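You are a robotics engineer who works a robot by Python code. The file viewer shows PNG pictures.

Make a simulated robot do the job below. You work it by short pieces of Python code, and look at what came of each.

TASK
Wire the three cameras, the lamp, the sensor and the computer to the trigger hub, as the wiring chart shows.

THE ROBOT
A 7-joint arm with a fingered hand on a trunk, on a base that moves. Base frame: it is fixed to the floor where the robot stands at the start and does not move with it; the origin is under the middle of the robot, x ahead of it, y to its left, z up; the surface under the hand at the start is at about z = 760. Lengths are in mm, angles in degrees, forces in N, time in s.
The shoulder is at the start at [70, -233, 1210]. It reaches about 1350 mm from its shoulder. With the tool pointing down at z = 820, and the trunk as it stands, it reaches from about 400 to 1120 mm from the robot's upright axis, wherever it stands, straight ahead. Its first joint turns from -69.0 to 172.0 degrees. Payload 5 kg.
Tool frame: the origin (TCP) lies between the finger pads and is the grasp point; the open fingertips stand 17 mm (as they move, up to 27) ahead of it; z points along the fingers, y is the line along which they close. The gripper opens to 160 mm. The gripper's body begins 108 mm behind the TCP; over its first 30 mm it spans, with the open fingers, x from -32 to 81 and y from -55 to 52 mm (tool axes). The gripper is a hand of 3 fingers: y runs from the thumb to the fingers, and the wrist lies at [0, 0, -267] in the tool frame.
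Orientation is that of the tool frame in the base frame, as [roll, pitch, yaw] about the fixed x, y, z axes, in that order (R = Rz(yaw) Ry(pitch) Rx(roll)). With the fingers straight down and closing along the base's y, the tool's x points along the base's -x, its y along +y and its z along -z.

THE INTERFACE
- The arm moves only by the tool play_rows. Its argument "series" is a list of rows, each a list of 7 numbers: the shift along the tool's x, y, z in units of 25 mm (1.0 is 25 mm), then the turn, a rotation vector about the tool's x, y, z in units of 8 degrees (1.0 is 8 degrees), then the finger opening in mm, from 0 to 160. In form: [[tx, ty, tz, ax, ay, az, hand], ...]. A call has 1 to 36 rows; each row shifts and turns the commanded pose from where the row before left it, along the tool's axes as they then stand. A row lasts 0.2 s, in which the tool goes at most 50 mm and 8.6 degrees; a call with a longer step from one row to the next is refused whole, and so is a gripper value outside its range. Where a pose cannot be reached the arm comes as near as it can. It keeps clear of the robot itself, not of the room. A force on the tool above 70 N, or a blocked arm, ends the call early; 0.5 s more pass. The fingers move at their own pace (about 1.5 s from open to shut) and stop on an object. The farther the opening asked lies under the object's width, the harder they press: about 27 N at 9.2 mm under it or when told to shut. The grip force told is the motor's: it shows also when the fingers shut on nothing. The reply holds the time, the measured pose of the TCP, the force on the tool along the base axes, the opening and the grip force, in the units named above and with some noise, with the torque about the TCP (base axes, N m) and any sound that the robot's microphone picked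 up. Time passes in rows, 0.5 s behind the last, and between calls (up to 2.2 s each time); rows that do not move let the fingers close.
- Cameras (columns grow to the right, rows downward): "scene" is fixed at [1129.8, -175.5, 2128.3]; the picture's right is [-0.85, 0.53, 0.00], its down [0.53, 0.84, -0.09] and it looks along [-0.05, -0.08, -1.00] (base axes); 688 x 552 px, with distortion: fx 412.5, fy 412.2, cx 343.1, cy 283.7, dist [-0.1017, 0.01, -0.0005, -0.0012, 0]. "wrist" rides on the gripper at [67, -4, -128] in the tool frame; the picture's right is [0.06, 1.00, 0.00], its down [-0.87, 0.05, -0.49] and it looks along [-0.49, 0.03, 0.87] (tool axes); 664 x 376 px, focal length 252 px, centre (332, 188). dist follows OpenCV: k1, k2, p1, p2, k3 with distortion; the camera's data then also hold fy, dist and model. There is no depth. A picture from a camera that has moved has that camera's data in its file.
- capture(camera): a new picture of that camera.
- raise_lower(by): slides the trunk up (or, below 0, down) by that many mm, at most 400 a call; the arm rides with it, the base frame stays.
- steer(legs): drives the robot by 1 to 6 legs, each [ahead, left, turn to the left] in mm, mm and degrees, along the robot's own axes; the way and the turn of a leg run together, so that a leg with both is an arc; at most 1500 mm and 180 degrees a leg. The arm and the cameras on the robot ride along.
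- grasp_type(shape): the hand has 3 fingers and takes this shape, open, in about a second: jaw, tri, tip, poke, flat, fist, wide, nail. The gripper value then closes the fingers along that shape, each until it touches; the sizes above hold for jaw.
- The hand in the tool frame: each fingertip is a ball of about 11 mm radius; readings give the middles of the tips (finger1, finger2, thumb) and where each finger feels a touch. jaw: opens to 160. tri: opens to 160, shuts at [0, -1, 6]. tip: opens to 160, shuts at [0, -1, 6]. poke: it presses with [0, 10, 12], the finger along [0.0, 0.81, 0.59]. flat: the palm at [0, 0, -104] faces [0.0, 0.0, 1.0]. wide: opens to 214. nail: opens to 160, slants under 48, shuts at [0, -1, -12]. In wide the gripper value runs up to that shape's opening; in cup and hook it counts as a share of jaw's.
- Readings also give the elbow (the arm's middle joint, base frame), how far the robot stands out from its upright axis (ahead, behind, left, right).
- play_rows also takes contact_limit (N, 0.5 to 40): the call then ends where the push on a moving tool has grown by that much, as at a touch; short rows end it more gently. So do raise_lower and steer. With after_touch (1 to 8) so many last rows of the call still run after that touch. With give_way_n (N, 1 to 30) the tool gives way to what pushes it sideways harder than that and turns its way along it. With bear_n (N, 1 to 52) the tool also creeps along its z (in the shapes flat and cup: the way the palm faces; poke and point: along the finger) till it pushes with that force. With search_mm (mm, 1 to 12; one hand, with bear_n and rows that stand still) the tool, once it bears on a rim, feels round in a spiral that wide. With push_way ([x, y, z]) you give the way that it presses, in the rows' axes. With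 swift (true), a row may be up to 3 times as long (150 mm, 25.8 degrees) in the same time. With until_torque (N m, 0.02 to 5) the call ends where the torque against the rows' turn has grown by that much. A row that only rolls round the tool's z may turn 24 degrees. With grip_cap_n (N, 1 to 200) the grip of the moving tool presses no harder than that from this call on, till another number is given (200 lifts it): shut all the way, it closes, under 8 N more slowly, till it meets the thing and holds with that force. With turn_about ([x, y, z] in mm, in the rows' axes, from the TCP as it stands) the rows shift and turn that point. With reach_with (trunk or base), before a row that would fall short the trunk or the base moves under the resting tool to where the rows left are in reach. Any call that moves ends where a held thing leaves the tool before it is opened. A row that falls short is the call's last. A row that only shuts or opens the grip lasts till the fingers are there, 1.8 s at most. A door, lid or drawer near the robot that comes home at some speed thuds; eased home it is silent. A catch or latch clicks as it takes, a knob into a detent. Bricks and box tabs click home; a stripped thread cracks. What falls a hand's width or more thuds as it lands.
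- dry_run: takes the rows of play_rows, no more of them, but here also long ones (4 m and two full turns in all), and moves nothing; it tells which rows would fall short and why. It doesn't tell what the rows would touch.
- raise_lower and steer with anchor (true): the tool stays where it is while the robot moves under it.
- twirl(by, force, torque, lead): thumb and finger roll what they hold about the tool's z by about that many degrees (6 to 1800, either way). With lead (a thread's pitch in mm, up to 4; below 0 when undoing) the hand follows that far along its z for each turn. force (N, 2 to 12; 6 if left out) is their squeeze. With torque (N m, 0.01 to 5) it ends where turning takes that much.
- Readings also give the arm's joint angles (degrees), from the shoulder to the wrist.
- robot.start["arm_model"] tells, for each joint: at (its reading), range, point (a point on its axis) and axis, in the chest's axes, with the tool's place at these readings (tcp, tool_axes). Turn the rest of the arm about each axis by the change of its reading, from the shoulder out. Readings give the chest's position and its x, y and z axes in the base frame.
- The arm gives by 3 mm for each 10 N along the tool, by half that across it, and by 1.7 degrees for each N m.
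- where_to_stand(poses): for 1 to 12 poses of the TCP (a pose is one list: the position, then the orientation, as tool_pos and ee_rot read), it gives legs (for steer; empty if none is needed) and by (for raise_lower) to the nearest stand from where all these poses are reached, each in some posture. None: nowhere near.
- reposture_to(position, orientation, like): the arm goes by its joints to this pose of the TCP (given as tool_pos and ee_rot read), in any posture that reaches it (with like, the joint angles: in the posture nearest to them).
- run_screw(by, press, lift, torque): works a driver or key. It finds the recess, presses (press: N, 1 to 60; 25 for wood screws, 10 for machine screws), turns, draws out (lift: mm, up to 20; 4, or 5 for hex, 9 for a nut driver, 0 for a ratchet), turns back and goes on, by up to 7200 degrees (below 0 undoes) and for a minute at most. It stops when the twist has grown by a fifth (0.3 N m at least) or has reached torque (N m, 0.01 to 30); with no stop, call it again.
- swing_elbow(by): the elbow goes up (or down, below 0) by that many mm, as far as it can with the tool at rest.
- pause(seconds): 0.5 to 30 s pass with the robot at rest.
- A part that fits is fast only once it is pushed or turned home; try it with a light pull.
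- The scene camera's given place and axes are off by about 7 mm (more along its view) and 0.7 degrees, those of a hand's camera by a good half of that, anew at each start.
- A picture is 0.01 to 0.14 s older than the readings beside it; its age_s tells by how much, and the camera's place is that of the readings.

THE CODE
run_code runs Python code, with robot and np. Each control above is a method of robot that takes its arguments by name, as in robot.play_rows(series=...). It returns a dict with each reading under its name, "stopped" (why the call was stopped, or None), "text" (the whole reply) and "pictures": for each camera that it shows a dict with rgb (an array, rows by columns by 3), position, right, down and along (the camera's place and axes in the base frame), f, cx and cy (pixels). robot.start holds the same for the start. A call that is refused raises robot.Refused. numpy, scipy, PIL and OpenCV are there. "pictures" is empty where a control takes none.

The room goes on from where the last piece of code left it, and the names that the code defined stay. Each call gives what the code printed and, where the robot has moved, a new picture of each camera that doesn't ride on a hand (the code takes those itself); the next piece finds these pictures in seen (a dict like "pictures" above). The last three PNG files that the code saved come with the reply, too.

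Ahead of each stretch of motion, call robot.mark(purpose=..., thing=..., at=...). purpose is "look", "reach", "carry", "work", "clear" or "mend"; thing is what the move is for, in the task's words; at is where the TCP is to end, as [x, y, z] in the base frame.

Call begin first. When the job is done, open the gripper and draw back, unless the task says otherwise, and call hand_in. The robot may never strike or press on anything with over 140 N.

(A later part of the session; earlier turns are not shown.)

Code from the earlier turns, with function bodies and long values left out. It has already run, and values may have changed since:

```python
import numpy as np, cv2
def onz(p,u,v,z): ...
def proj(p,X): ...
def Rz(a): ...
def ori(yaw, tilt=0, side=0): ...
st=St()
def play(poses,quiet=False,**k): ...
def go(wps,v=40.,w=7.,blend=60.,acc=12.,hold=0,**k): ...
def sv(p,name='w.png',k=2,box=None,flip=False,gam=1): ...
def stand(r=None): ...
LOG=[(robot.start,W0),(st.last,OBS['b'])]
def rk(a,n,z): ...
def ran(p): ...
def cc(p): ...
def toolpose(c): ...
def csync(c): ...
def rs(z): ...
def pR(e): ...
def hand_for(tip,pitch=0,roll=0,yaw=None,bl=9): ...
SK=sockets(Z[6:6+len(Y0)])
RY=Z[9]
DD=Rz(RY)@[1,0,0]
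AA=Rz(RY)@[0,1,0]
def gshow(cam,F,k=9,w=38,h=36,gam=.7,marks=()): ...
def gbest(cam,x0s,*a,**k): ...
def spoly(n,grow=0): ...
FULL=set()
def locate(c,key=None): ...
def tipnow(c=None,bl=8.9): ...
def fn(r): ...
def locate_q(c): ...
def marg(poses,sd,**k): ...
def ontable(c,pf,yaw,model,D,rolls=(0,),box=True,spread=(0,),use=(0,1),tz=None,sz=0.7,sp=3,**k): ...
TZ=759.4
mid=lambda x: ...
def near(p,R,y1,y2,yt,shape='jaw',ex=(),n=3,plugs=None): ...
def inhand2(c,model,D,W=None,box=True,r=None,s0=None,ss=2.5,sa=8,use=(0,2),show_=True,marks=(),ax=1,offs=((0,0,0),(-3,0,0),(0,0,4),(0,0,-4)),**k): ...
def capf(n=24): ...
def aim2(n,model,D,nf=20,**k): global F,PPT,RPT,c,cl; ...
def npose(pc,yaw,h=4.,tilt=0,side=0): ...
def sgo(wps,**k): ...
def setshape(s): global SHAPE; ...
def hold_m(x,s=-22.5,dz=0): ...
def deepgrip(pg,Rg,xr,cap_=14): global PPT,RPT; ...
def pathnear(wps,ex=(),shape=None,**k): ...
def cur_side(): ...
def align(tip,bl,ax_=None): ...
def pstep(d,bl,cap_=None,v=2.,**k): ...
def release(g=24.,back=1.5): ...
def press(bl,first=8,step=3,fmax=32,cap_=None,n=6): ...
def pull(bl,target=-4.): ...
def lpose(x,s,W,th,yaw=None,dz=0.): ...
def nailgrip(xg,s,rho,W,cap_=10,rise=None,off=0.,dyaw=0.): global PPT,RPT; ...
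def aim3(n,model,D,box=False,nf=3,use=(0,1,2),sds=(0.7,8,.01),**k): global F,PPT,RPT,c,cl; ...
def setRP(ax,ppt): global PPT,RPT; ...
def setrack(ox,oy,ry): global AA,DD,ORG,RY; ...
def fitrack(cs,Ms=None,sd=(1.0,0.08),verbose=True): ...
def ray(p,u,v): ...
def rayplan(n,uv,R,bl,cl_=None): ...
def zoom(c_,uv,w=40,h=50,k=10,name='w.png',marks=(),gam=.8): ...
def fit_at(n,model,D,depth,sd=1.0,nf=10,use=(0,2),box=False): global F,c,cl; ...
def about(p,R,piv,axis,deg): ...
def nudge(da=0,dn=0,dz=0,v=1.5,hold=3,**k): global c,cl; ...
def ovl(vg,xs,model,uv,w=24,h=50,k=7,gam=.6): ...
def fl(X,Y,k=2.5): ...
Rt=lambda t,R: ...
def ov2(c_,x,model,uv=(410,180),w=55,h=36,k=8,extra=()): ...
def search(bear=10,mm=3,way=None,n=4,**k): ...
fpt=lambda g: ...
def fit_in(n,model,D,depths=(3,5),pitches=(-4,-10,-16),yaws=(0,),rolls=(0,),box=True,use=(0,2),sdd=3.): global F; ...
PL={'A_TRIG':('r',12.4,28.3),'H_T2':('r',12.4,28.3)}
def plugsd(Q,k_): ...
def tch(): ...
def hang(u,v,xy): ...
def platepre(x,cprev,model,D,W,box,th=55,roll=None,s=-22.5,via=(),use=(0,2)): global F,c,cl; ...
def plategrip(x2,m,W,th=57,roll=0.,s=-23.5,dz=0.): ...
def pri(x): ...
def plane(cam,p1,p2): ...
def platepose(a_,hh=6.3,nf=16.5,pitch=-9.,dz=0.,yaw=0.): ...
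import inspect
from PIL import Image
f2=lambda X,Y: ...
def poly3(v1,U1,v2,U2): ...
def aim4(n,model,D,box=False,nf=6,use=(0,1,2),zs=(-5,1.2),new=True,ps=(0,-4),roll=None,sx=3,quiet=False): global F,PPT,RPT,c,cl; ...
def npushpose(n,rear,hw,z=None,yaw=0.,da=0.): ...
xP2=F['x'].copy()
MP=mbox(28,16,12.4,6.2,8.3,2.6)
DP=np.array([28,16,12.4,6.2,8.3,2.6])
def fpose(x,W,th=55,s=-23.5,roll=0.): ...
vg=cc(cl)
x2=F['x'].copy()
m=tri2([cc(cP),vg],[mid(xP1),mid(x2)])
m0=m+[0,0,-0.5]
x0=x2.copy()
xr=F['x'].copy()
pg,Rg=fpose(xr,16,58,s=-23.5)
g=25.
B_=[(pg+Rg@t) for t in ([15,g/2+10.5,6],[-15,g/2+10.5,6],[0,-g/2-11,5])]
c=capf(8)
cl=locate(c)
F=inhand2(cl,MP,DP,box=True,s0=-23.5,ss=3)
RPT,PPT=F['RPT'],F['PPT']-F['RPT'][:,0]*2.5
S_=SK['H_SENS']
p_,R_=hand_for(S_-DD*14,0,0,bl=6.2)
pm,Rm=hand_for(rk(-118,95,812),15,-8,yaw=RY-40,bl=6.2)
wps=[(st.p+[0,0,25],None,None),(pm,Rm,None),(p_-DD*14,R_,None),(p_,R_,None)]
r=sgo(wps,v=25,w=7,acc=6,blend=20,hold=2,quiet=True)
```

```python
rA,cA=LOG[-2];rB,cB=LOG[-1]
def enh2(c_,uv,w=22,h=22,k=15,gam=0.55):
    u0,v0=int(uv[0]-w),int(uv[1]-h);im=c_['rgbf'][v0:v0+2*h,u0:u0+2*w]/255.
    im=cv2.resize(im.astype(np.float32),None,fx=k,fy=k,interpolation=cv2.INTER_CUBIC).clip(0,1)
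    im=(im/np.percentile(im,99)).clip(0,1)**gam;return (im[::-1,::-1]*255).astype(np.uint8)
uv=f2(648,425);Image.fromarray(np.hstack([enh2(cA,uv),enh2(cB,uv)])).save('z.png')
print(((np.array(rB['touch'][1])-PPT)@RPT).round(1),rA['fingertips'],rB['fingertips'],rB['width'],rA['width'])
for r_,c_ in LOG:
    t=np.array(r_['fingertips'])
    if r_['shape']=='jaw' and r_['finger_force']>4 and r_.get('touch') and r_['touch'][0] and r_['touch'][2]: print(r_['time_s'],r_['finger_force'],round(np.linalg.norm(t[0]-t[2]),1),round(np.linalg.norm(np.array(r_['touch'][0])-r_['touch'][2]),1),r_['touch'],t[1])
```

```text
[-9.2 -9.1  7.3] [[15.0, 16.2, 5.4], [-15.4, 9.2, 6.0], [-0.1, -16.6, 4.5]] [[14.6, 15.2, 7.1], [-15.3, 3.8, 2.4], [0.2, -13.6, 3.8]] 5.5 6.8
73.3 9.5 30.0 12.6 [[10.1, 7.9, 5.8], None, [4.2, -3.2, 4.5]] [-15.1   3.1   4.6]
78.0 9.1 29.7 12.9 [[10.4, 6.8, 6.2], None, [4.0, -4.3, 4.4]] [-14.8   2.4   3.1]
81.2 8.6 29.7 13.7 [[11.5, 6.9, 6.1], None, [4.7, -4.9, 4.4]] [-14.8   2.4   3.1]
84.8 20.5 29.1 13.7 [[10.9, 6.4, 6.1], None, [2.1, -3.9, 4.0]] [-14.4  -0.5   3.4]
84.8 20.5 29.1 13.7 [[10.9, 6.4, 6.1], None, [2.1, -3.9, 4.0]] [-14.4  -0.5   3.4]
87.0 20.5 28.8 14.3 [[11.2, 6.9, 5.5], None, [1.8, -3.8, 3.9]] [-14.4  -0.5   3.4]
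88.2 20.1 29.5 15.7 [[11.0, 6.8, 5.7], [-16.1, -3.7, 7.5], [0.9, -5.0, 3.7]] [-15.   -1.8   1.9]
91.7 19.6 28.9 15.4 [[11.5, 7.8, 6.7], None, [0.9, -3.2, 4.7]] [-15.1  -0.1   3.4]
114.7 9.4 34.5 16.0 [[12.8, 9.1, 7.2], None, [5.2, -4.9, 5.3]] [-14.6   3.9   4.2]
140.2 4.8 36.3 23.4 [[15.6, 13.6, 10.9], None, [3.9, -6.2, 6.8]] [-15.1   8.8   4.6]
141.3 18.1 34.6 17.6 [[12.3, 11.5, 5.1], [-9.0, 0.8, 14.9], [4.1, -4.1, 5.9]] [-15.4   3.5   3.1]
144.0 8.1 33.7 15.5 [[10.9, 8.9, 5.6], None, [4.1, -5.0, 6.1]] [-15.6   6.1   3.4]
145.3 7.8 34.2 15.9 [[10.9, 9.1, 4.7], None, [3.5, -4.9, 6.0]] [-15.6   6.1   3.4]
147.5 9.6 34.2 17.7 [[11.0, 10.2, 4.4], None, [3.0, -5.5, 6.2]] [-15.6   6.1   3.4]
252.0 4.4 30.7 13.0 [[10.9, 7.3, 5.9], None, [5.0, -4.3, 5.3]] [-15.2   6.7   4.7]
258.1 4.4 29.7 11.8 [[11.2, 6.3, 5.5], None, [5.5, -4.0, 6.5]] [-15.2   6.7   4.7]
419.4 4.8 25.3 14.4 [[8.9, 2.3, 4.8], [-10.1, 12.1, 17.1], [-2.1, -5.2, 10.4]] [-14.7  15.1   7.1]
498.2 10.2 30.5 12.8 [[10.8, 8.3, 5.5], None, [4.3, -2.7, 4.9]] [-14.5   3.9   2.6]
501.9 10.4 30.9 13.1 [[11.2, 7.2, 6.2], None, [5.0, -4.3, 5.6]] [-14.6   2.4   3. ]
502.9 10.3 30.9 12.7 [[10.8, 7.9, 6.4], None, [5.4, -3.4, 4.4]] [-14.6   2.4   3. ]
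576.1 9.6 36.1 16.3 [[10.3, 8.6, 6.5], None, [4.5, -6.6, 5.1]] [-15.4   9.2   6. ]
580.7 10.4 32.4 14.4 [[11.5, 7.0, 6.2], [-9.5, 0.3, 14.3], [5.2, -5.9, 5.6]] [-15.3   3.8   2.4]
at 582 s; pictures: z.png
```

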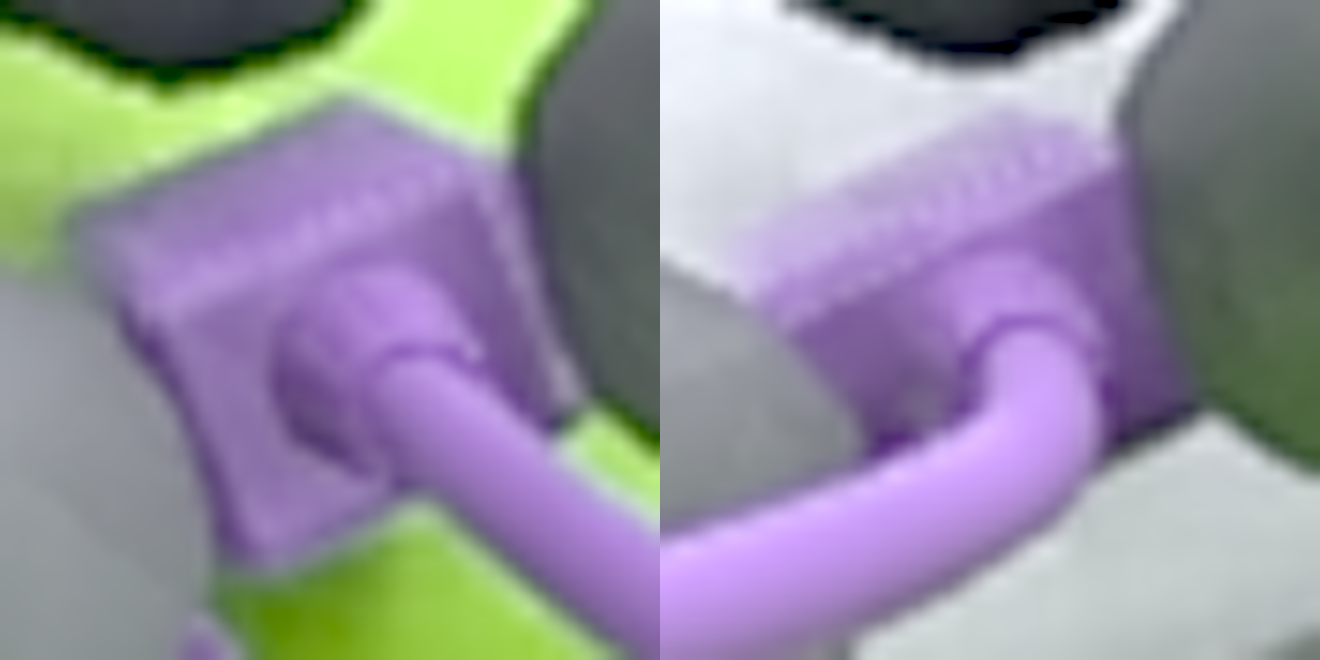

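```python
def cordmask(pts,r_=7.):
    P_=np.array([f2(*u) for u in pts]);t=np.linspace(0,len(P_)-1,6*len(P_));return [(np.array([np.interp(a,range(len(P_)),P_[:,0]),np.interp(a,range(len(P_)),P_[:,1])]),r_) for a in t]
ex=cordmask([(655,437),(650,446),(635,453),(615,460),(580,471)],7.2)
for s0 in (-24,-27,-30):
    F=inhand2(cl,MP,DP,box=True,s0=s0,ss=1,extra=ex,marks=proj(cc(cl),spoly('H_SENS'))[:-1]);x=F['x'];print('   tip',ran(x[:3]+pR(x[3:])@[6.2,0,0])-ran(S_))
F=inhand2(cl,MP,DP,box=True,s0=-26,ss=1.5,extra=ex,marks=proj(cc(cl),spoly('H_SENS'))[:-1])
```

```text
sc 18 a,n,z [-117.63   20.38  812.41] ypr [-0.15  3.1  -3.79] sd [0.8  0.65 0.19 1.04 0.31 1.26] moved [-0.57  0.03  0.12] [0.09 0.01 1.53]
 touches in plug [[-24.0, 7.0, -0.2], [-24.5, -7.3, -1.3]] balls [[-22.9, 15.7, 0.8], [-15.1, -9.5, 19.5], [-25.3, -16.6, -0.3]]
   tip [ 2.53 14.19  0.77]
sc 18 a,n,z [-118.11   17.63  811.93] ypr [-0.79  2.93 -3.95] sd [0.81 0.64 0.19 0.92 0.34 1.34] moved [ 2.2  -0.41 -0.25] [-0.56 -0.16  1.37]
 touches in plug [[-26.9, 7.2, 0.2], [-27.2, -7.2, -0.9]] balls [[-25.8, 15.8, 1.2], [-17.7, -9.3, 19.9], [-27.9, -16.4, 0.1]]
   tip [ 1.97 11.44  0.31]
sc 17 a,n,z [-118.54   14.68  811.42] ypr [-1.43  2.66 -4.05] sd [0.82 0.66 0.2  0.91 0.37 1.38] moved [ 5.18 -0.79 -0.64] [-1.2  -0.44  1.27]
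 touches in plug [[-29.9, 7.2, 0.7], [-30.0, -7.2, -0.4]] balls [[-29.0, 15.9, 1.8], [-20.5, -9.2, 20.3], [-30.7, -16.4, 0.6]]
   tip [ 1.48  8.49 -0.17]
sc 18 a,n,z [-117.92   18.48  812.08] ypr [-0.48  2.99 -3.87] sd [1.17 0.91 0.26 1.05 0.34 1.34] moved [ 1.34 -0.23 -0.13] [-0.25 -0.1   1.45]
 touches in plug [[-26.0, 7.1, 0.0], [-26.3, -7.2, -1.0]] balls [[-24.9, 15.8, 1.1], [-16.9, -9.4, 19.7], [-27.2, -16.5, 0.0]]
at 582 s; pictures: f.png
```

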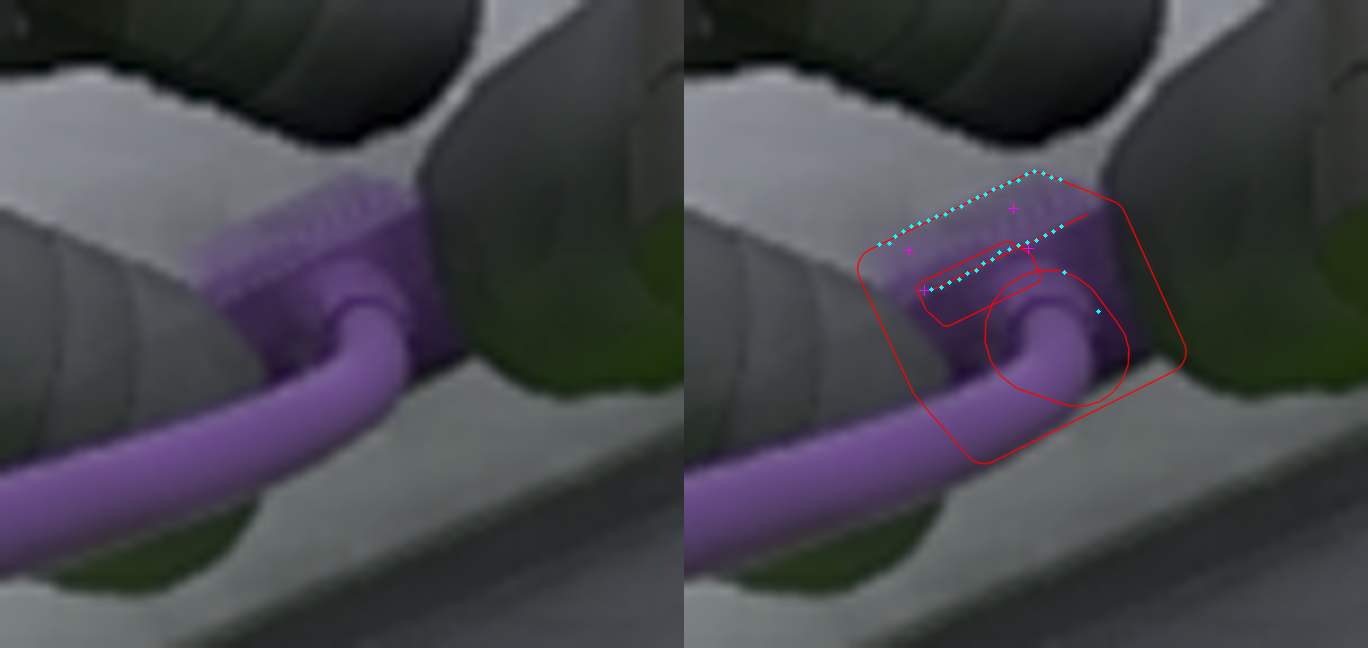

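```python
x=F['x'].copy();x[3]-=1.5;x[4]+=1.3;pT,RT=toolpose(cl);RPT,PPT=RT.T@pR(x[3:]),RT.T@(x[:3]-pT);csync(cl)
p_,R_=hand_for(S_-DD*3.5,0,0,bl=6.2);print(near(p_+DD*9.7,R_,15.2,3.8,-13.6,'jaw',n=3))
r=go([(p_,R_,None)],v=4,w=2.5,acc=3,hold=2,quiet=True);print(fn(r),r['finger_force'],r['fingertips'],r.get('touch'))
aim2('H_SENS',MP,DP,nf=8,box=True,s0=-26,ss=1.5,extra=ex)
```

```text
[(4.2, 'hub', 'f2nail'), (24.7, 'tops', 'f21.0'), (25.9, 'plate', 'th0.0')]
[-0.06 -0.39 -0.3 ] 10.3 [[14.6, 15.2, 7.1], [-15.3, 3.8, 2.4], [-0.3, -15.2, 5.3]] [[10.7, 7.9, 5.5], None, [5.0, -5.8, 4.4]]
sockets ['C_DATA', 'OUT'] shift [ 1.35  0.84 -0.65 -0.01  0.03  0.02] res 0.04378372696697853
sc 17 a,n,z [-120.91   10.24  811.82] ypr [ 0.76 -1.43 -0.33] sd [1.17 0.9  0.24 1.25 0.43 1.06] moved [-0.53 -0.26 -0.04] [ 0.6  -1.57 -0.13]
 touches in plug [[-25.5, 7.3, 1.5], [-26.6, -7.4, -0.1]] balls [[-24.6, 15.7, 1.2], [-16.2, -9.4, 19.8], [-25.2, -18.1, -1.1]]
tip minus socket (a,n,z) [-0.66  4.04  0.67]
at 583 s; pictures: scene, w.png, f.png
```

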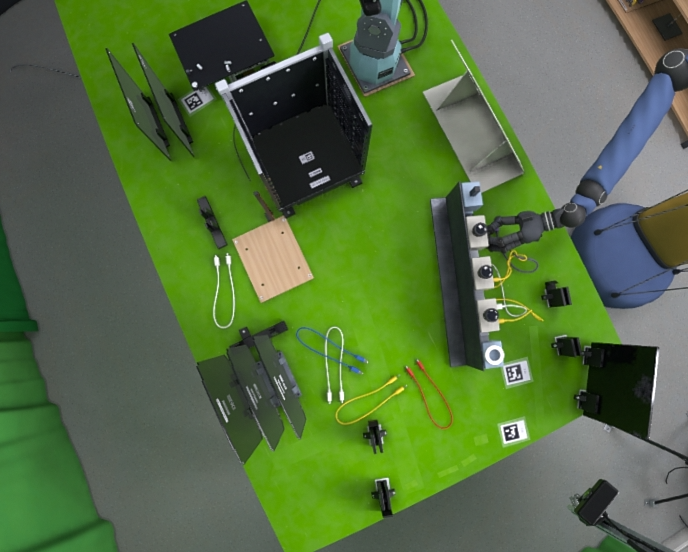

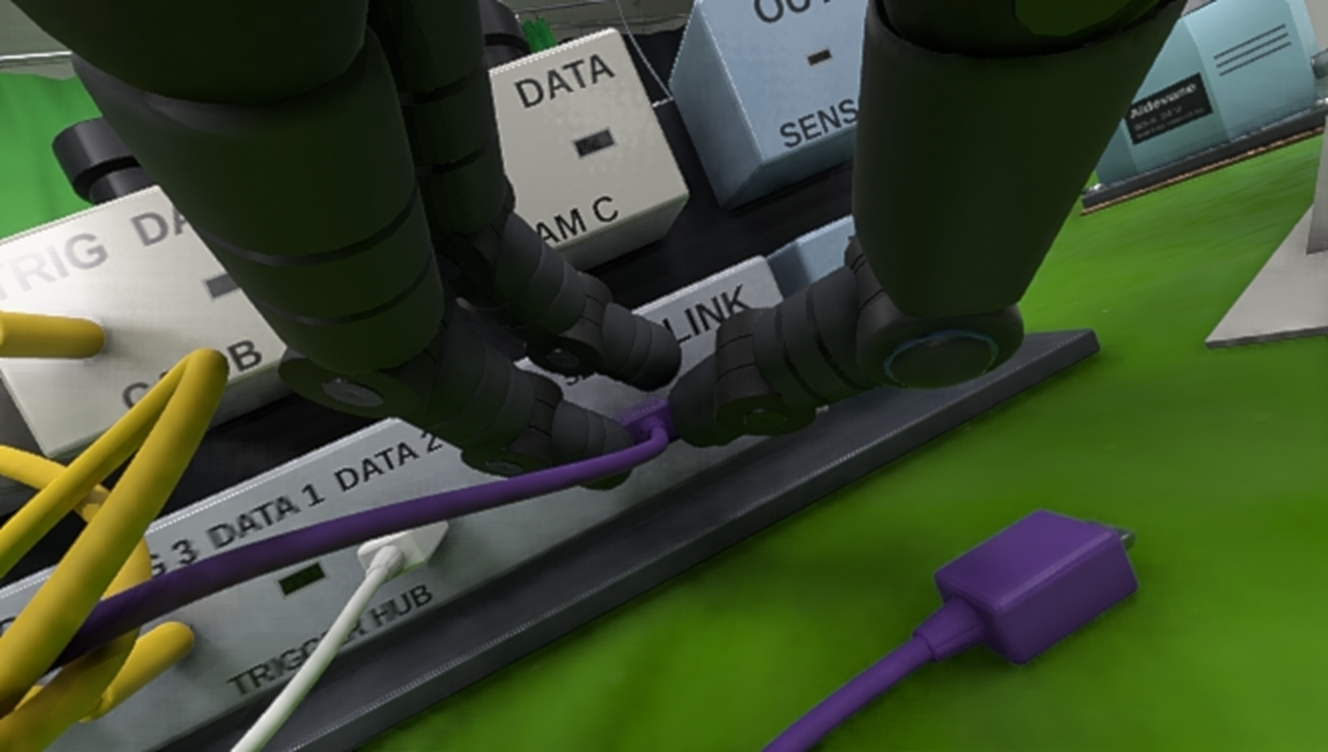

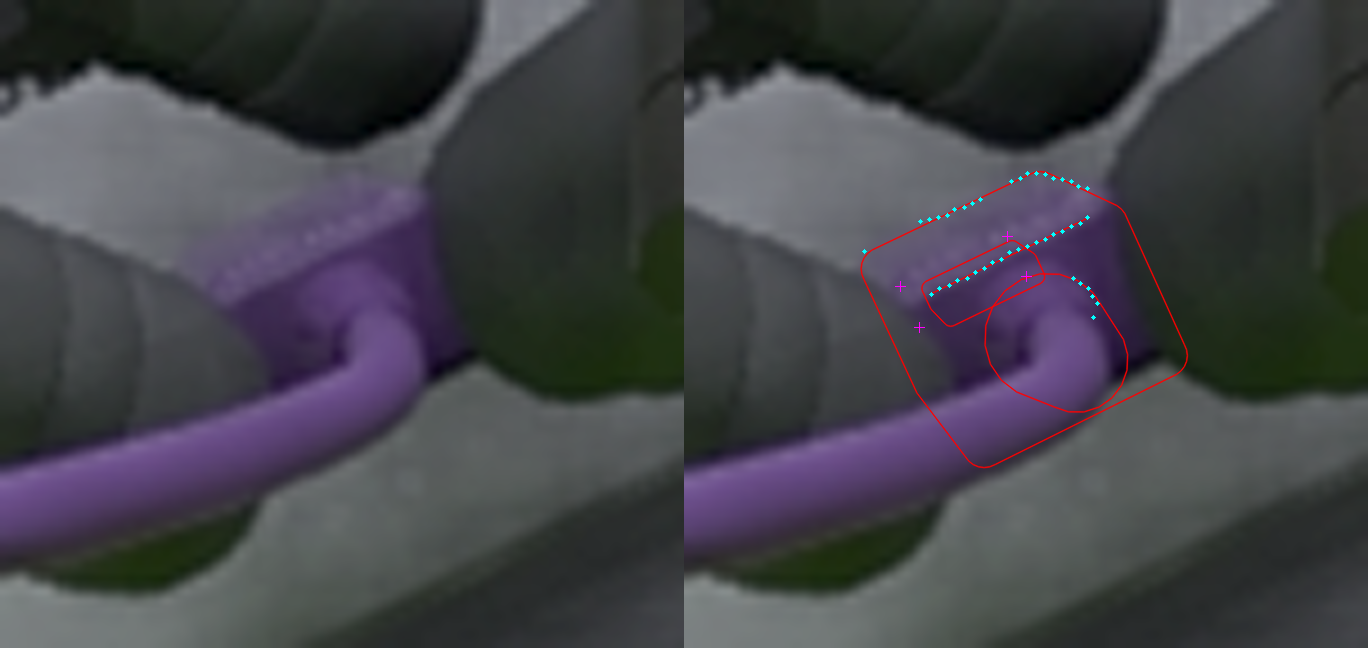

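```python
vg=cc(cl)
Image.fromarray(np.hstack([zoom(cl,proj(vg,SK[n]).ravel(),w=18,h=14,k=12,name=None,marks=proj(vg,spoly(n))[:-1]) for n in ('H_D1','C_DATA','OUT')])).save('z.png')
```

```text
at 583 s; pictures: z.png
```

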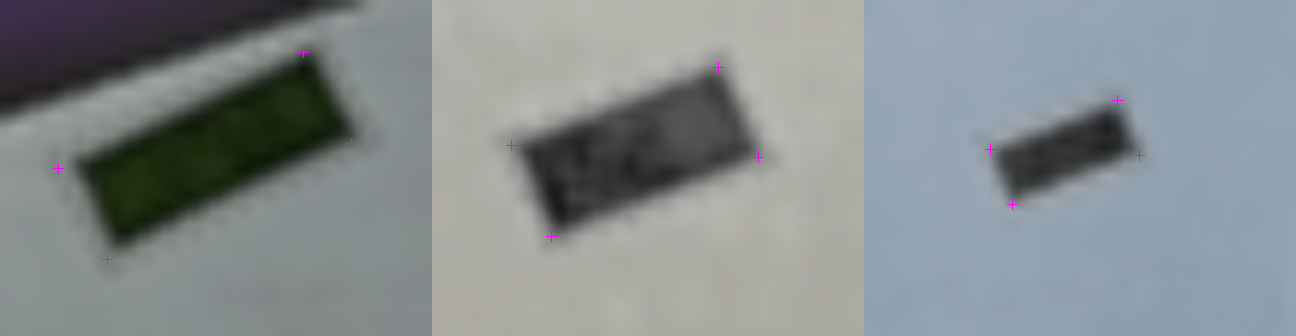

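```python
robot.mark(purpose='work',thing='purple lead plug into HUB SENSOR',at=(st.p+DD*10).round().tolist())
p=st.p+AA*0.5-[0,0,0.45]
r=go([(p+DD*1.5,None,None),(p+DD*6.5,None,None)],v=1.8,acc=1.8,blend=.5,hold=2,quiet=True);c=capf(4);cl=locate_q(c)
print(fn(r),r['finger_force'],r.get('touch'),r.get('heard'),(ran(tipnow(cl,6.2))-ran(S_)).round(1))
Image.fromarray(enh2(c,f2(648,425))).save('z.png')
```

```text
[ 0.02  0.89 -0.47] 9.9 [[11.2, 7.5, 6.3], None, [4.6, -6.4, 5.1]] None [ 0.2 -2.  -0.2]
at 585 s; pictures: scene, z.png
```

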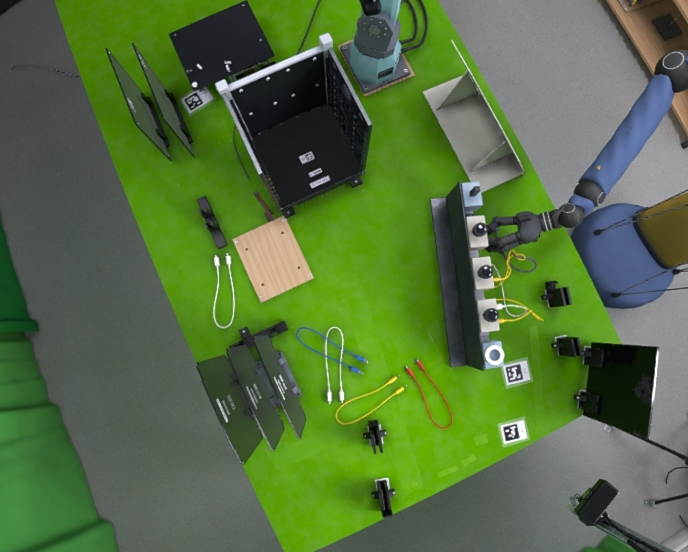

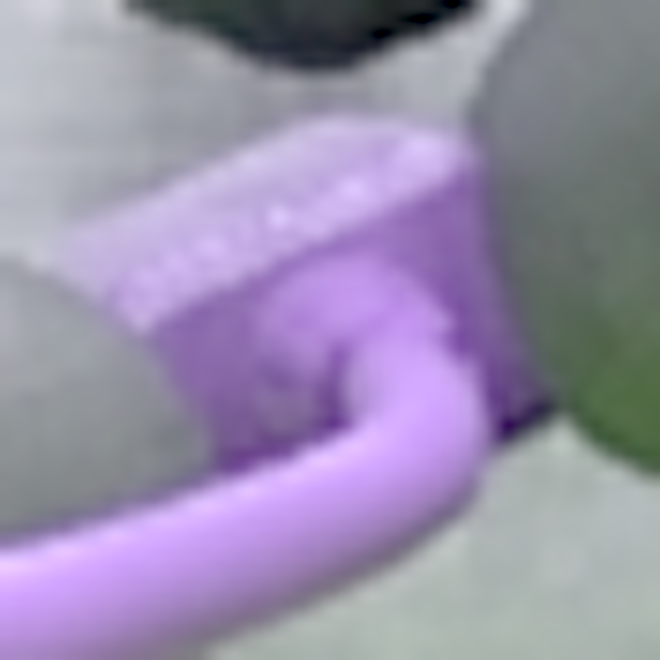

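```python
cs=[pstep(3.5,6.2)]
Image.fromarray(np.hstack([enh2(c_,f2(648,425),k=12) for c_ in [c]+cs])).save('z.png')
```

```text
t 585.5 F [-0.1  4.3 -0. ] gf 9.9 depth [ 0.1 -3.9 -0.1] f2 [-129.7   18.8  830.6] [[11.5, 7.5, 6.6], None, [4.7, -7.3, 4.7]] None
at 586 s; pictures: scene, z.png
```

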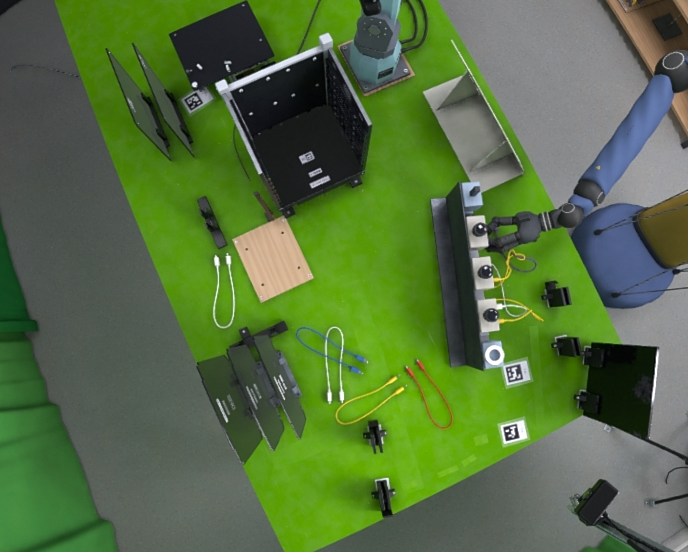

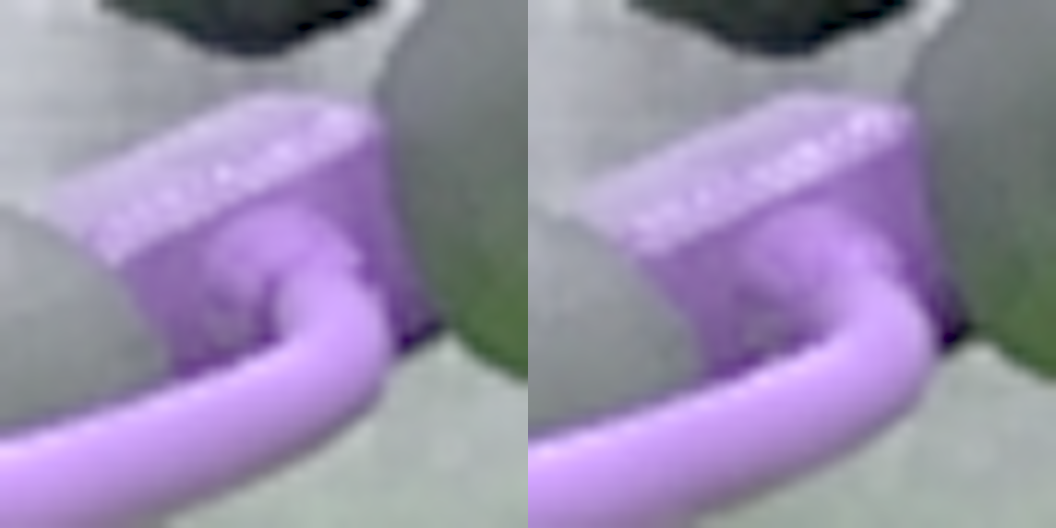

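```python
cs=press(6.2,first=4.5,step=2.5,fmax=15,cap_=18,n=2)
Image.fromarray(np.hstack([enh2(c_,f2(648,425),k=10) for c_ in cs])).save('z.png')
```

```text
t 586.6 F [-1.7  9.5 -0.2] gf 17.8 depth [ 0.1 -6.4 -1.1] f2 [-132.7   17.1  827.6] [[11.7, 7.7, 4.7], None, [4.4, -6.5, 5.3]] None
t 587.5 F [-1.4 12.   0.7] gf 17.7 depth [-0.2 -8.5 -1.7] f2 [-133.    14.9  827.1] [[12.3, 8.5, 4.4], None, [4.0, -6.2, 4.9]] None
t 588.4 F [-0.6 10.4  0.6] gf 18.5 depth [ -0.  -11.2  -1.8] f2 [-132.8   12.3  827. ] [[11.8, 7.8, 4.5], None, [4.3, -6.3, 5.3]] snap
at 588 s; pictures: scene, z.png
```

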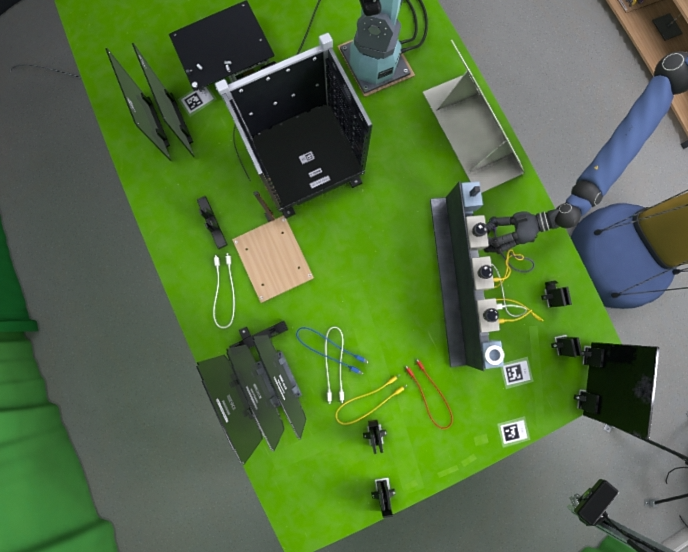

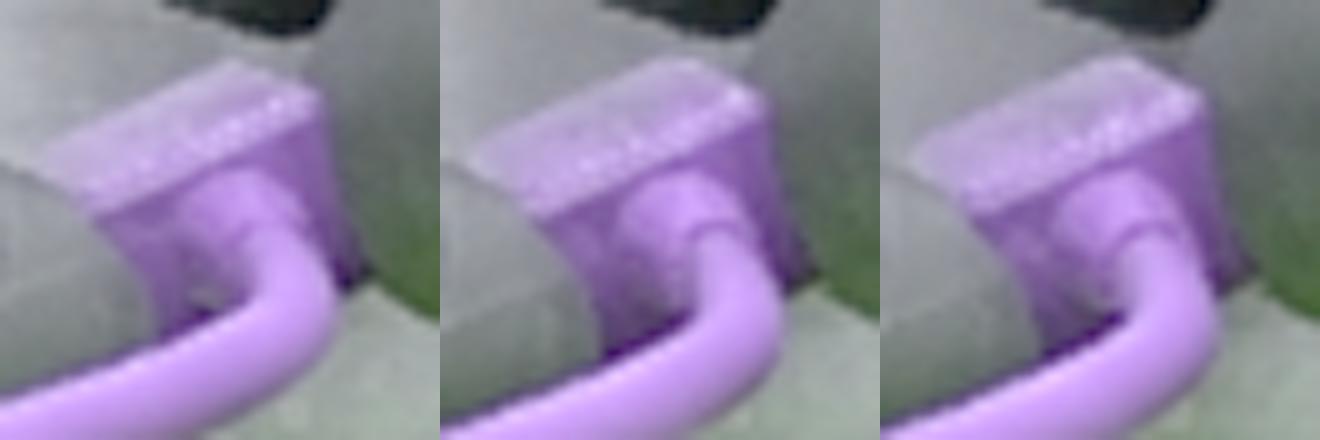

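```python
c=pull(6.2);FULL.add('H_SENS')
robot.mark(purpose='clear',thing='purple lead plug in HUB SENSOR',at=(st.p-DD*40+[0,0,40]).round().tolist())
release(24.,1.5)
c=capf(8);cl=locate(c);cA=cl;sv(c,'w.png',2,flip=True);vg=cc(cl)
F=ontable(cl,xP2[:3],xP2[3],MP,DP,box=True,spread=(-3,0,3),use=(0,2));xg=F['x'].copy()
```

```text
t 589.3 F [-1.  -1.8 -0.4] gf 18.0 depth [-0.1 -9.8 -0.5] f2 [-132.8   13.7  828.2] [[11.9, 8.1, 5.6], None, [3.3, -5.9, 5.1]] None
release [0.18 0.09 0.1 ] [[11.0, 8.6, 6.5], None, None] None
sockets ['C_DATA', 'OUT'] shift [ 1.54 -0.5   0.09  0.02  0.03  0.02] res 0.04053714489873528
x need at least one array to concatenate
x need at least one array to concatenate
x need at least one array to concatenate
x need at least one array to concatenate
x need at least one array to concatenate
x need at least one array to concatenate
x need at least one array to concatenate
x need at least one array to concatenate
sc 28 [ 506.21 -122.77  767.4   -84.13   12.57   16.31] sd [0.47 0.14 0.7  0.4  0.58 0.29] ran [-129.01  125.59  767.4 ]
at 590 s; pictures: scene, w.png, f.png
```

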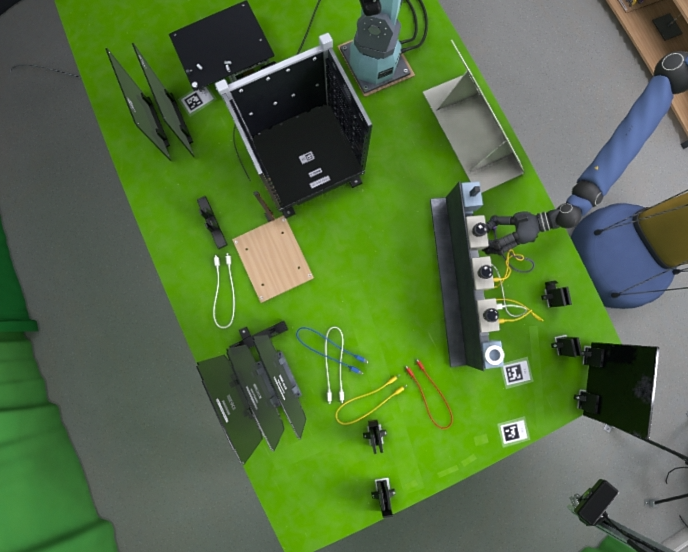

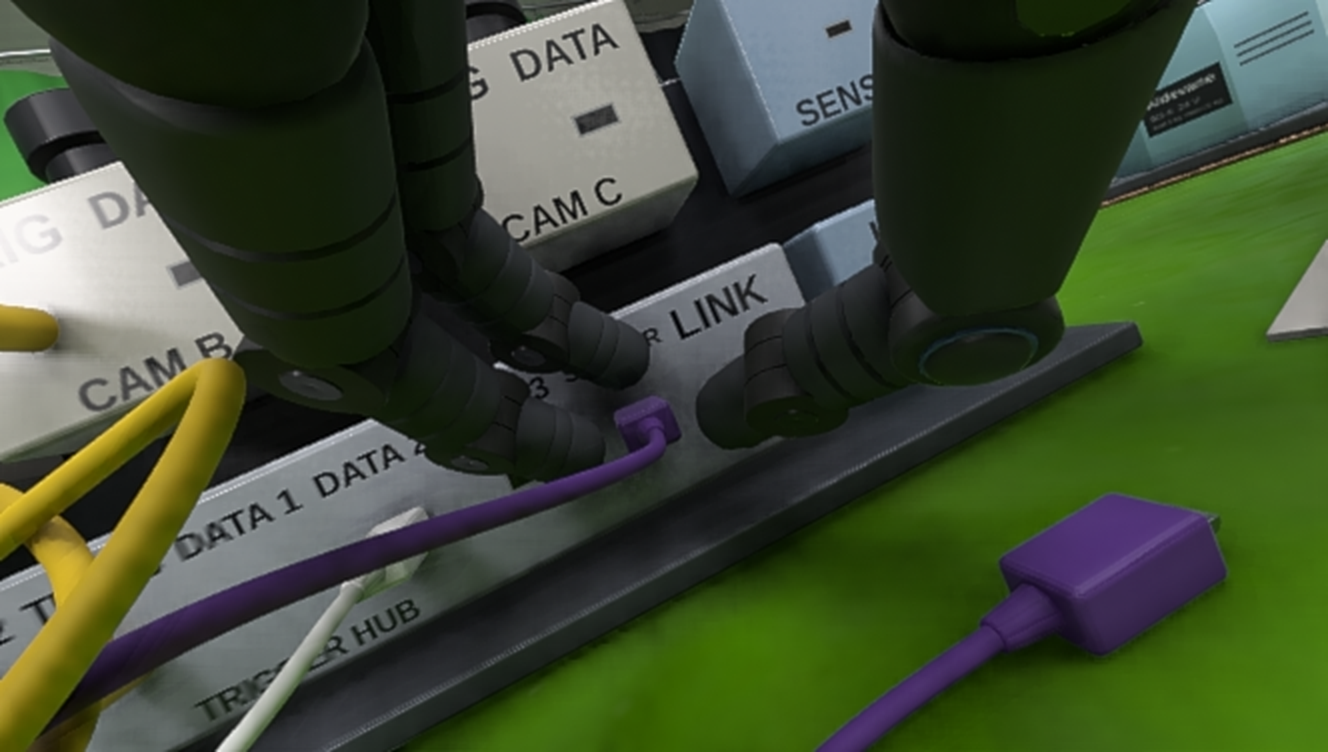

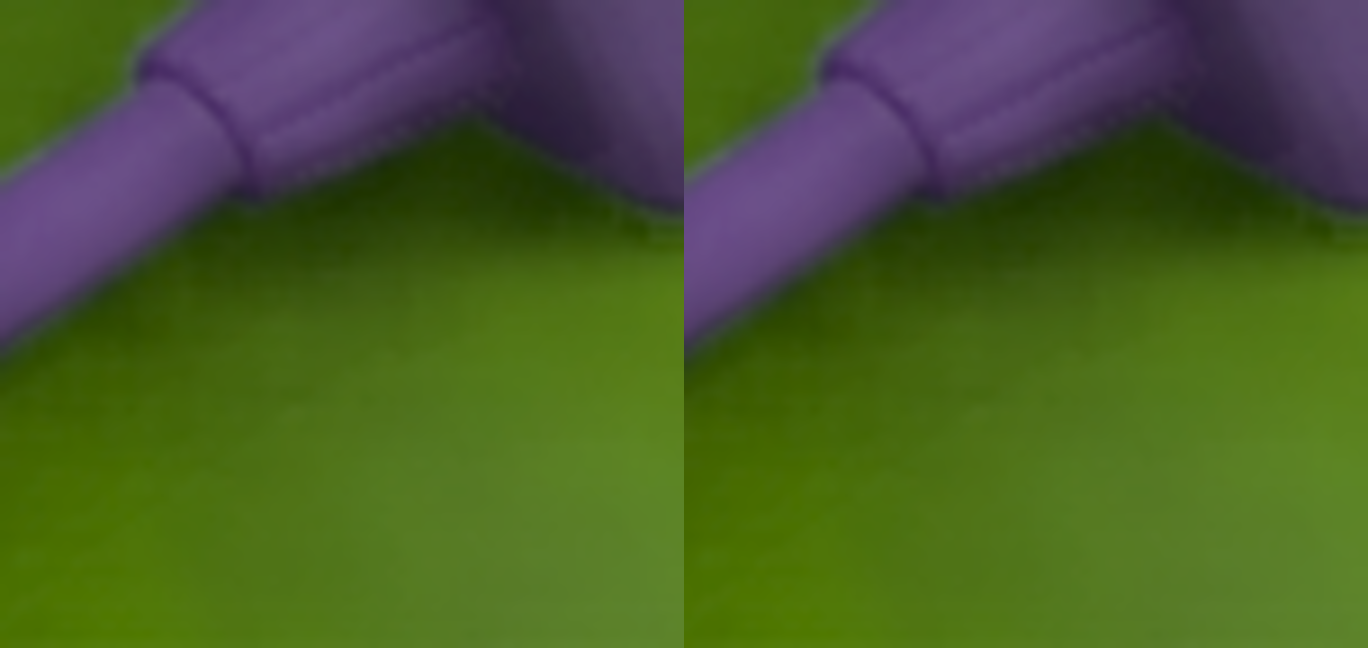

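```python
pf=np.array(onz(vg,*f2(1170,540),TZ+6.3));pr=np.array(onz(vg,*f2(1052,606),TZ+6.3));yw=np.degrees(np.arctan2(*(pf-pr)[1::-1]));print(pf,pr,yw,np.linalg.norm(pf-pr))
F=ontable(cl,pf,yw,MP,DP,box=True,spread=(-3,0,3),use=(0,2),rolls=(0,10));xg=F['x'].copy()
Image.fromarray(gshow(vg,F,w=80,h=55,k=4)).save('f.png')
```

```text
[ 507.93 -190.83  765.7 ] [ 520.12 -168.89  765.7 ] -119.04446603377255 25.10376589179194
sc 204 [ 507.45 -189.55  768.42 -113.66    2.85   -0.25] sd [0.03 0.08 0.05 0.15 0.13 0.11] ran [-188.23   94.72  768.42]
at 590 s; pictures: f.png
```

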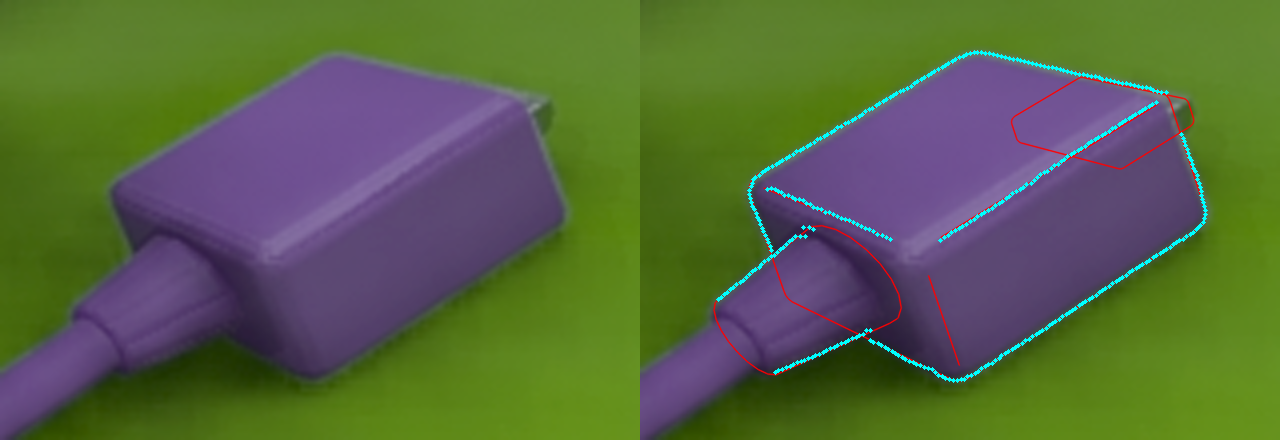

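```python
xg[:3]=np.array(onz(vg,*proj(vg,xg[:3])[0],TZ+6.9));xg[4:]=0;print(xg)
ph,Rh=npose(xg[:3]+Rz(xg[3])@[-18,0.8,0],xg[3],h=22);pg,Rg=npose(xg[:3]+Rz(xg[3])@[-15,0.8,0],xg[3],h=-0.8)
p1,R1=rk(-165,120,850),ori(-70,15)
print(near(p1,R1,90.5,90.5,-91,'jaw',n=3),near(pg,Rg,23,23,-23.5,'nail',n=4),marg([(p1,R1),(pg,Rg)],stand()))
wps=[(st.p-DD*14+[0,0,20]-AA*2,None,None),(p1,R1,None)];print(pathnear(wps,v=25,blend=15))
r=sgo(wps,v=25,acc=8,blend=15,quiet=True)
robot.mark(purpose='reach',thing='purple lead plug for SENSOR OUT',at=pg.round().tolist())
setshape('nail')
wps=[(rk(-168,112,822),ori(-92,5),30),(ph,Rh,25)];print(pathnear(wps,v=14,blend=12))
```

```text
[ 508.33 -192.8   766.3  -113.66    0.      0.  ]
[(24.0, 'H_SENS', 'f2nail'), (30.7, 'tops', 'f21.0'), (31.9, 'hub', 'f21.0')] [(-0.1, 'table', 'th0.0'), (6.3, 'plate', 'f21.0'), (9.5, 'hub', 'f22.0'), (17.2, 'H_SENS', 'f12.0')] [np.float64(24.0), np.float64(30.0)]
[('hub', (2.7, 'f2nail')), ('H_SENS', (4.8, 'f10.0')), ('tops', (14.4, 'f21.0')), ('table', (69.6, 'f1nail'))]
11 clear (97, 'rack') | every row is in reach
[('hub', (9.6, 'f22.0')), ('H_SENS', (14.2, 'f11.25')), ('tops', (20.4, 'f22.0')), ('plate', (21.2, 'f21.0'))]
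at 594 s; pictures: scene
```

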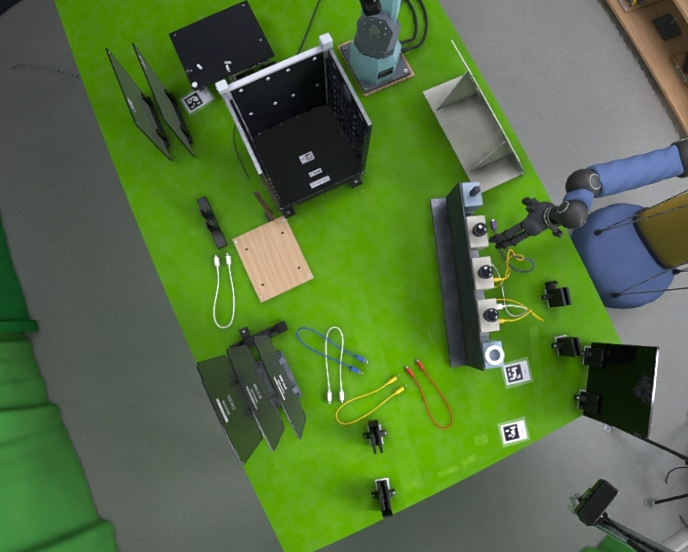

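```python
st.g=25.
wps=[(rk(-172,122,835),ori(-82,8),25),(rk(-172,110,815),ori(-102,2),25),(ph,Rh,25)]
r=sgo(wps,v=12,w=3.6,acc=6,blend=12,hold=2,quiet=True);print(fn(r),r['fingertips'],r.get('touch'))
c=capf(8);LOG.append((st.last,c));cl=locate(c);sv(c,'w.png',2,flip=True)
F=ontable(cl,xg[:3],xg[3],MP,DP,box=True,spread=(-2,0,2),use=(0,2));xg=F['x'].copy()
```

```text
14 clear (47, 'rack') | every row is in reach
[-0.06  0.17 -0.1 ] [[14.7, 23.1, -12.4], [-14.7, 22.7, -11.4], [0.3, -24.7, -12.6]] None
sockets [] shift [0. 0. 0. 0. 0. 0.] res None
sc 91 [ 508.59 -192.75  764.34 -116.63   -0.07    1.77] sd [0.1  0.16 0.32 0.19 0.64 0.76] ran [-190.59   92.27  764.34]
at 598 s; pictures: scene, w.png, f.png
```

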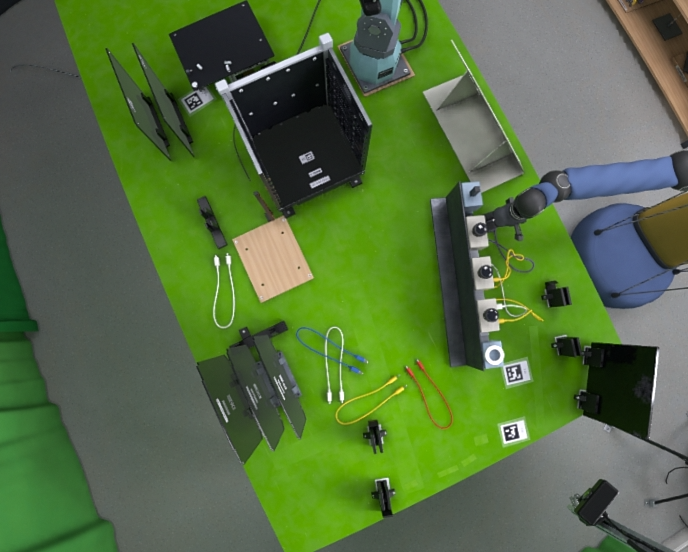

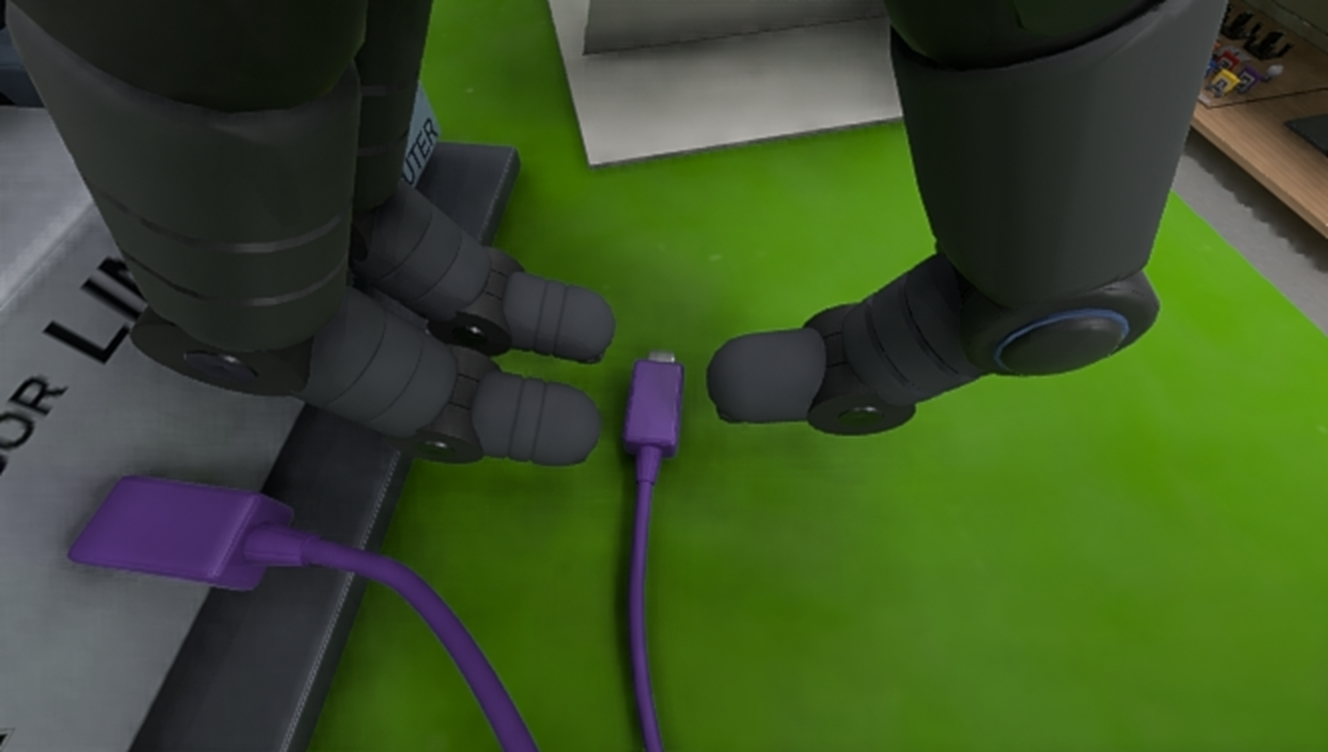

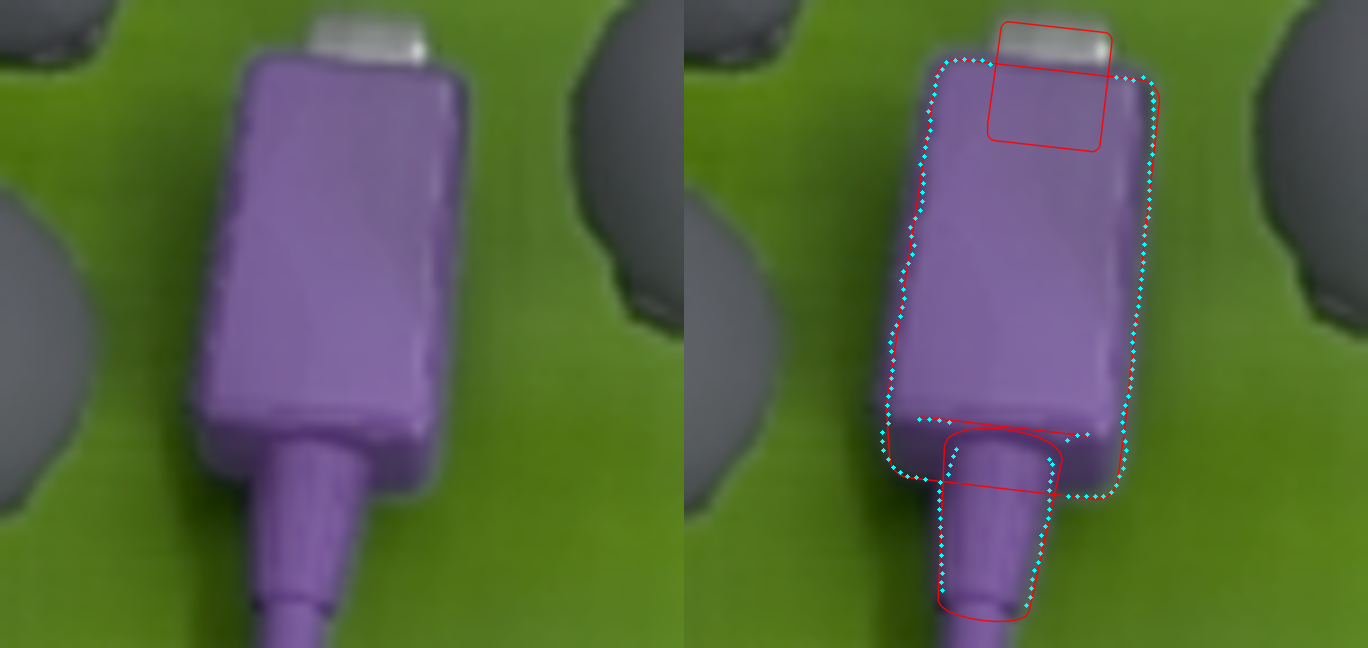

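```python
xg[:3]=np.array(onz(cc(cl),*proj(cc(cl),xg[:3])[0],TZ+5.6))
pg,Rg=npose(xg[:3]+Rz(xg[3])@[-15,0.8,0],xg[3]+1,h=-1.0)
r=go([(pg+[0,0,8],Rg,None),(pg,Rg,None)],v=6,w=4,acc=3,blend=4,hold=2,quiet=True);print(fn(r),r.get('touch'),r['tool_pos'])
if fn(r)[2]<0.8: r=go([(st.p-[0,0,1.2],None,None)],v=3,acc=3,hold=2,quiet=True);print(fn(r),r.get('touch'))
r=play([(st.p,st.R,0.)],grip_cap_n=10,quiet=True);print(fn(r),r['finger_force'],r['fingertips'],r.get('touch'))
RPT=st.R.T@pR([xg[3],0,0]);PPT=np.array([-15,-0.8,-6.0])
c=capf(4);zoom(c,f2(660,370),w=45,h=45,k=9,name='z.png');
```

```text
[0.05 0.36 1.75] [None, [-15.3, 19.1, -1.0], [0.3, -25.2, -2.3]] [515.3, -180.2, 757.9]
[-0.09 -0.25  1.57] 2.0 [[14.7, 16.3, -12.1], [-15.1, 15.7, -12.3], [-0.5, -19.6, -13.2]] [[13.9, 10.0, -8.0], [-14.9, 9.5, -7.2], [-0.6, -11.6, -8.8]]
at 600 s; pictures: scene, z.png
```

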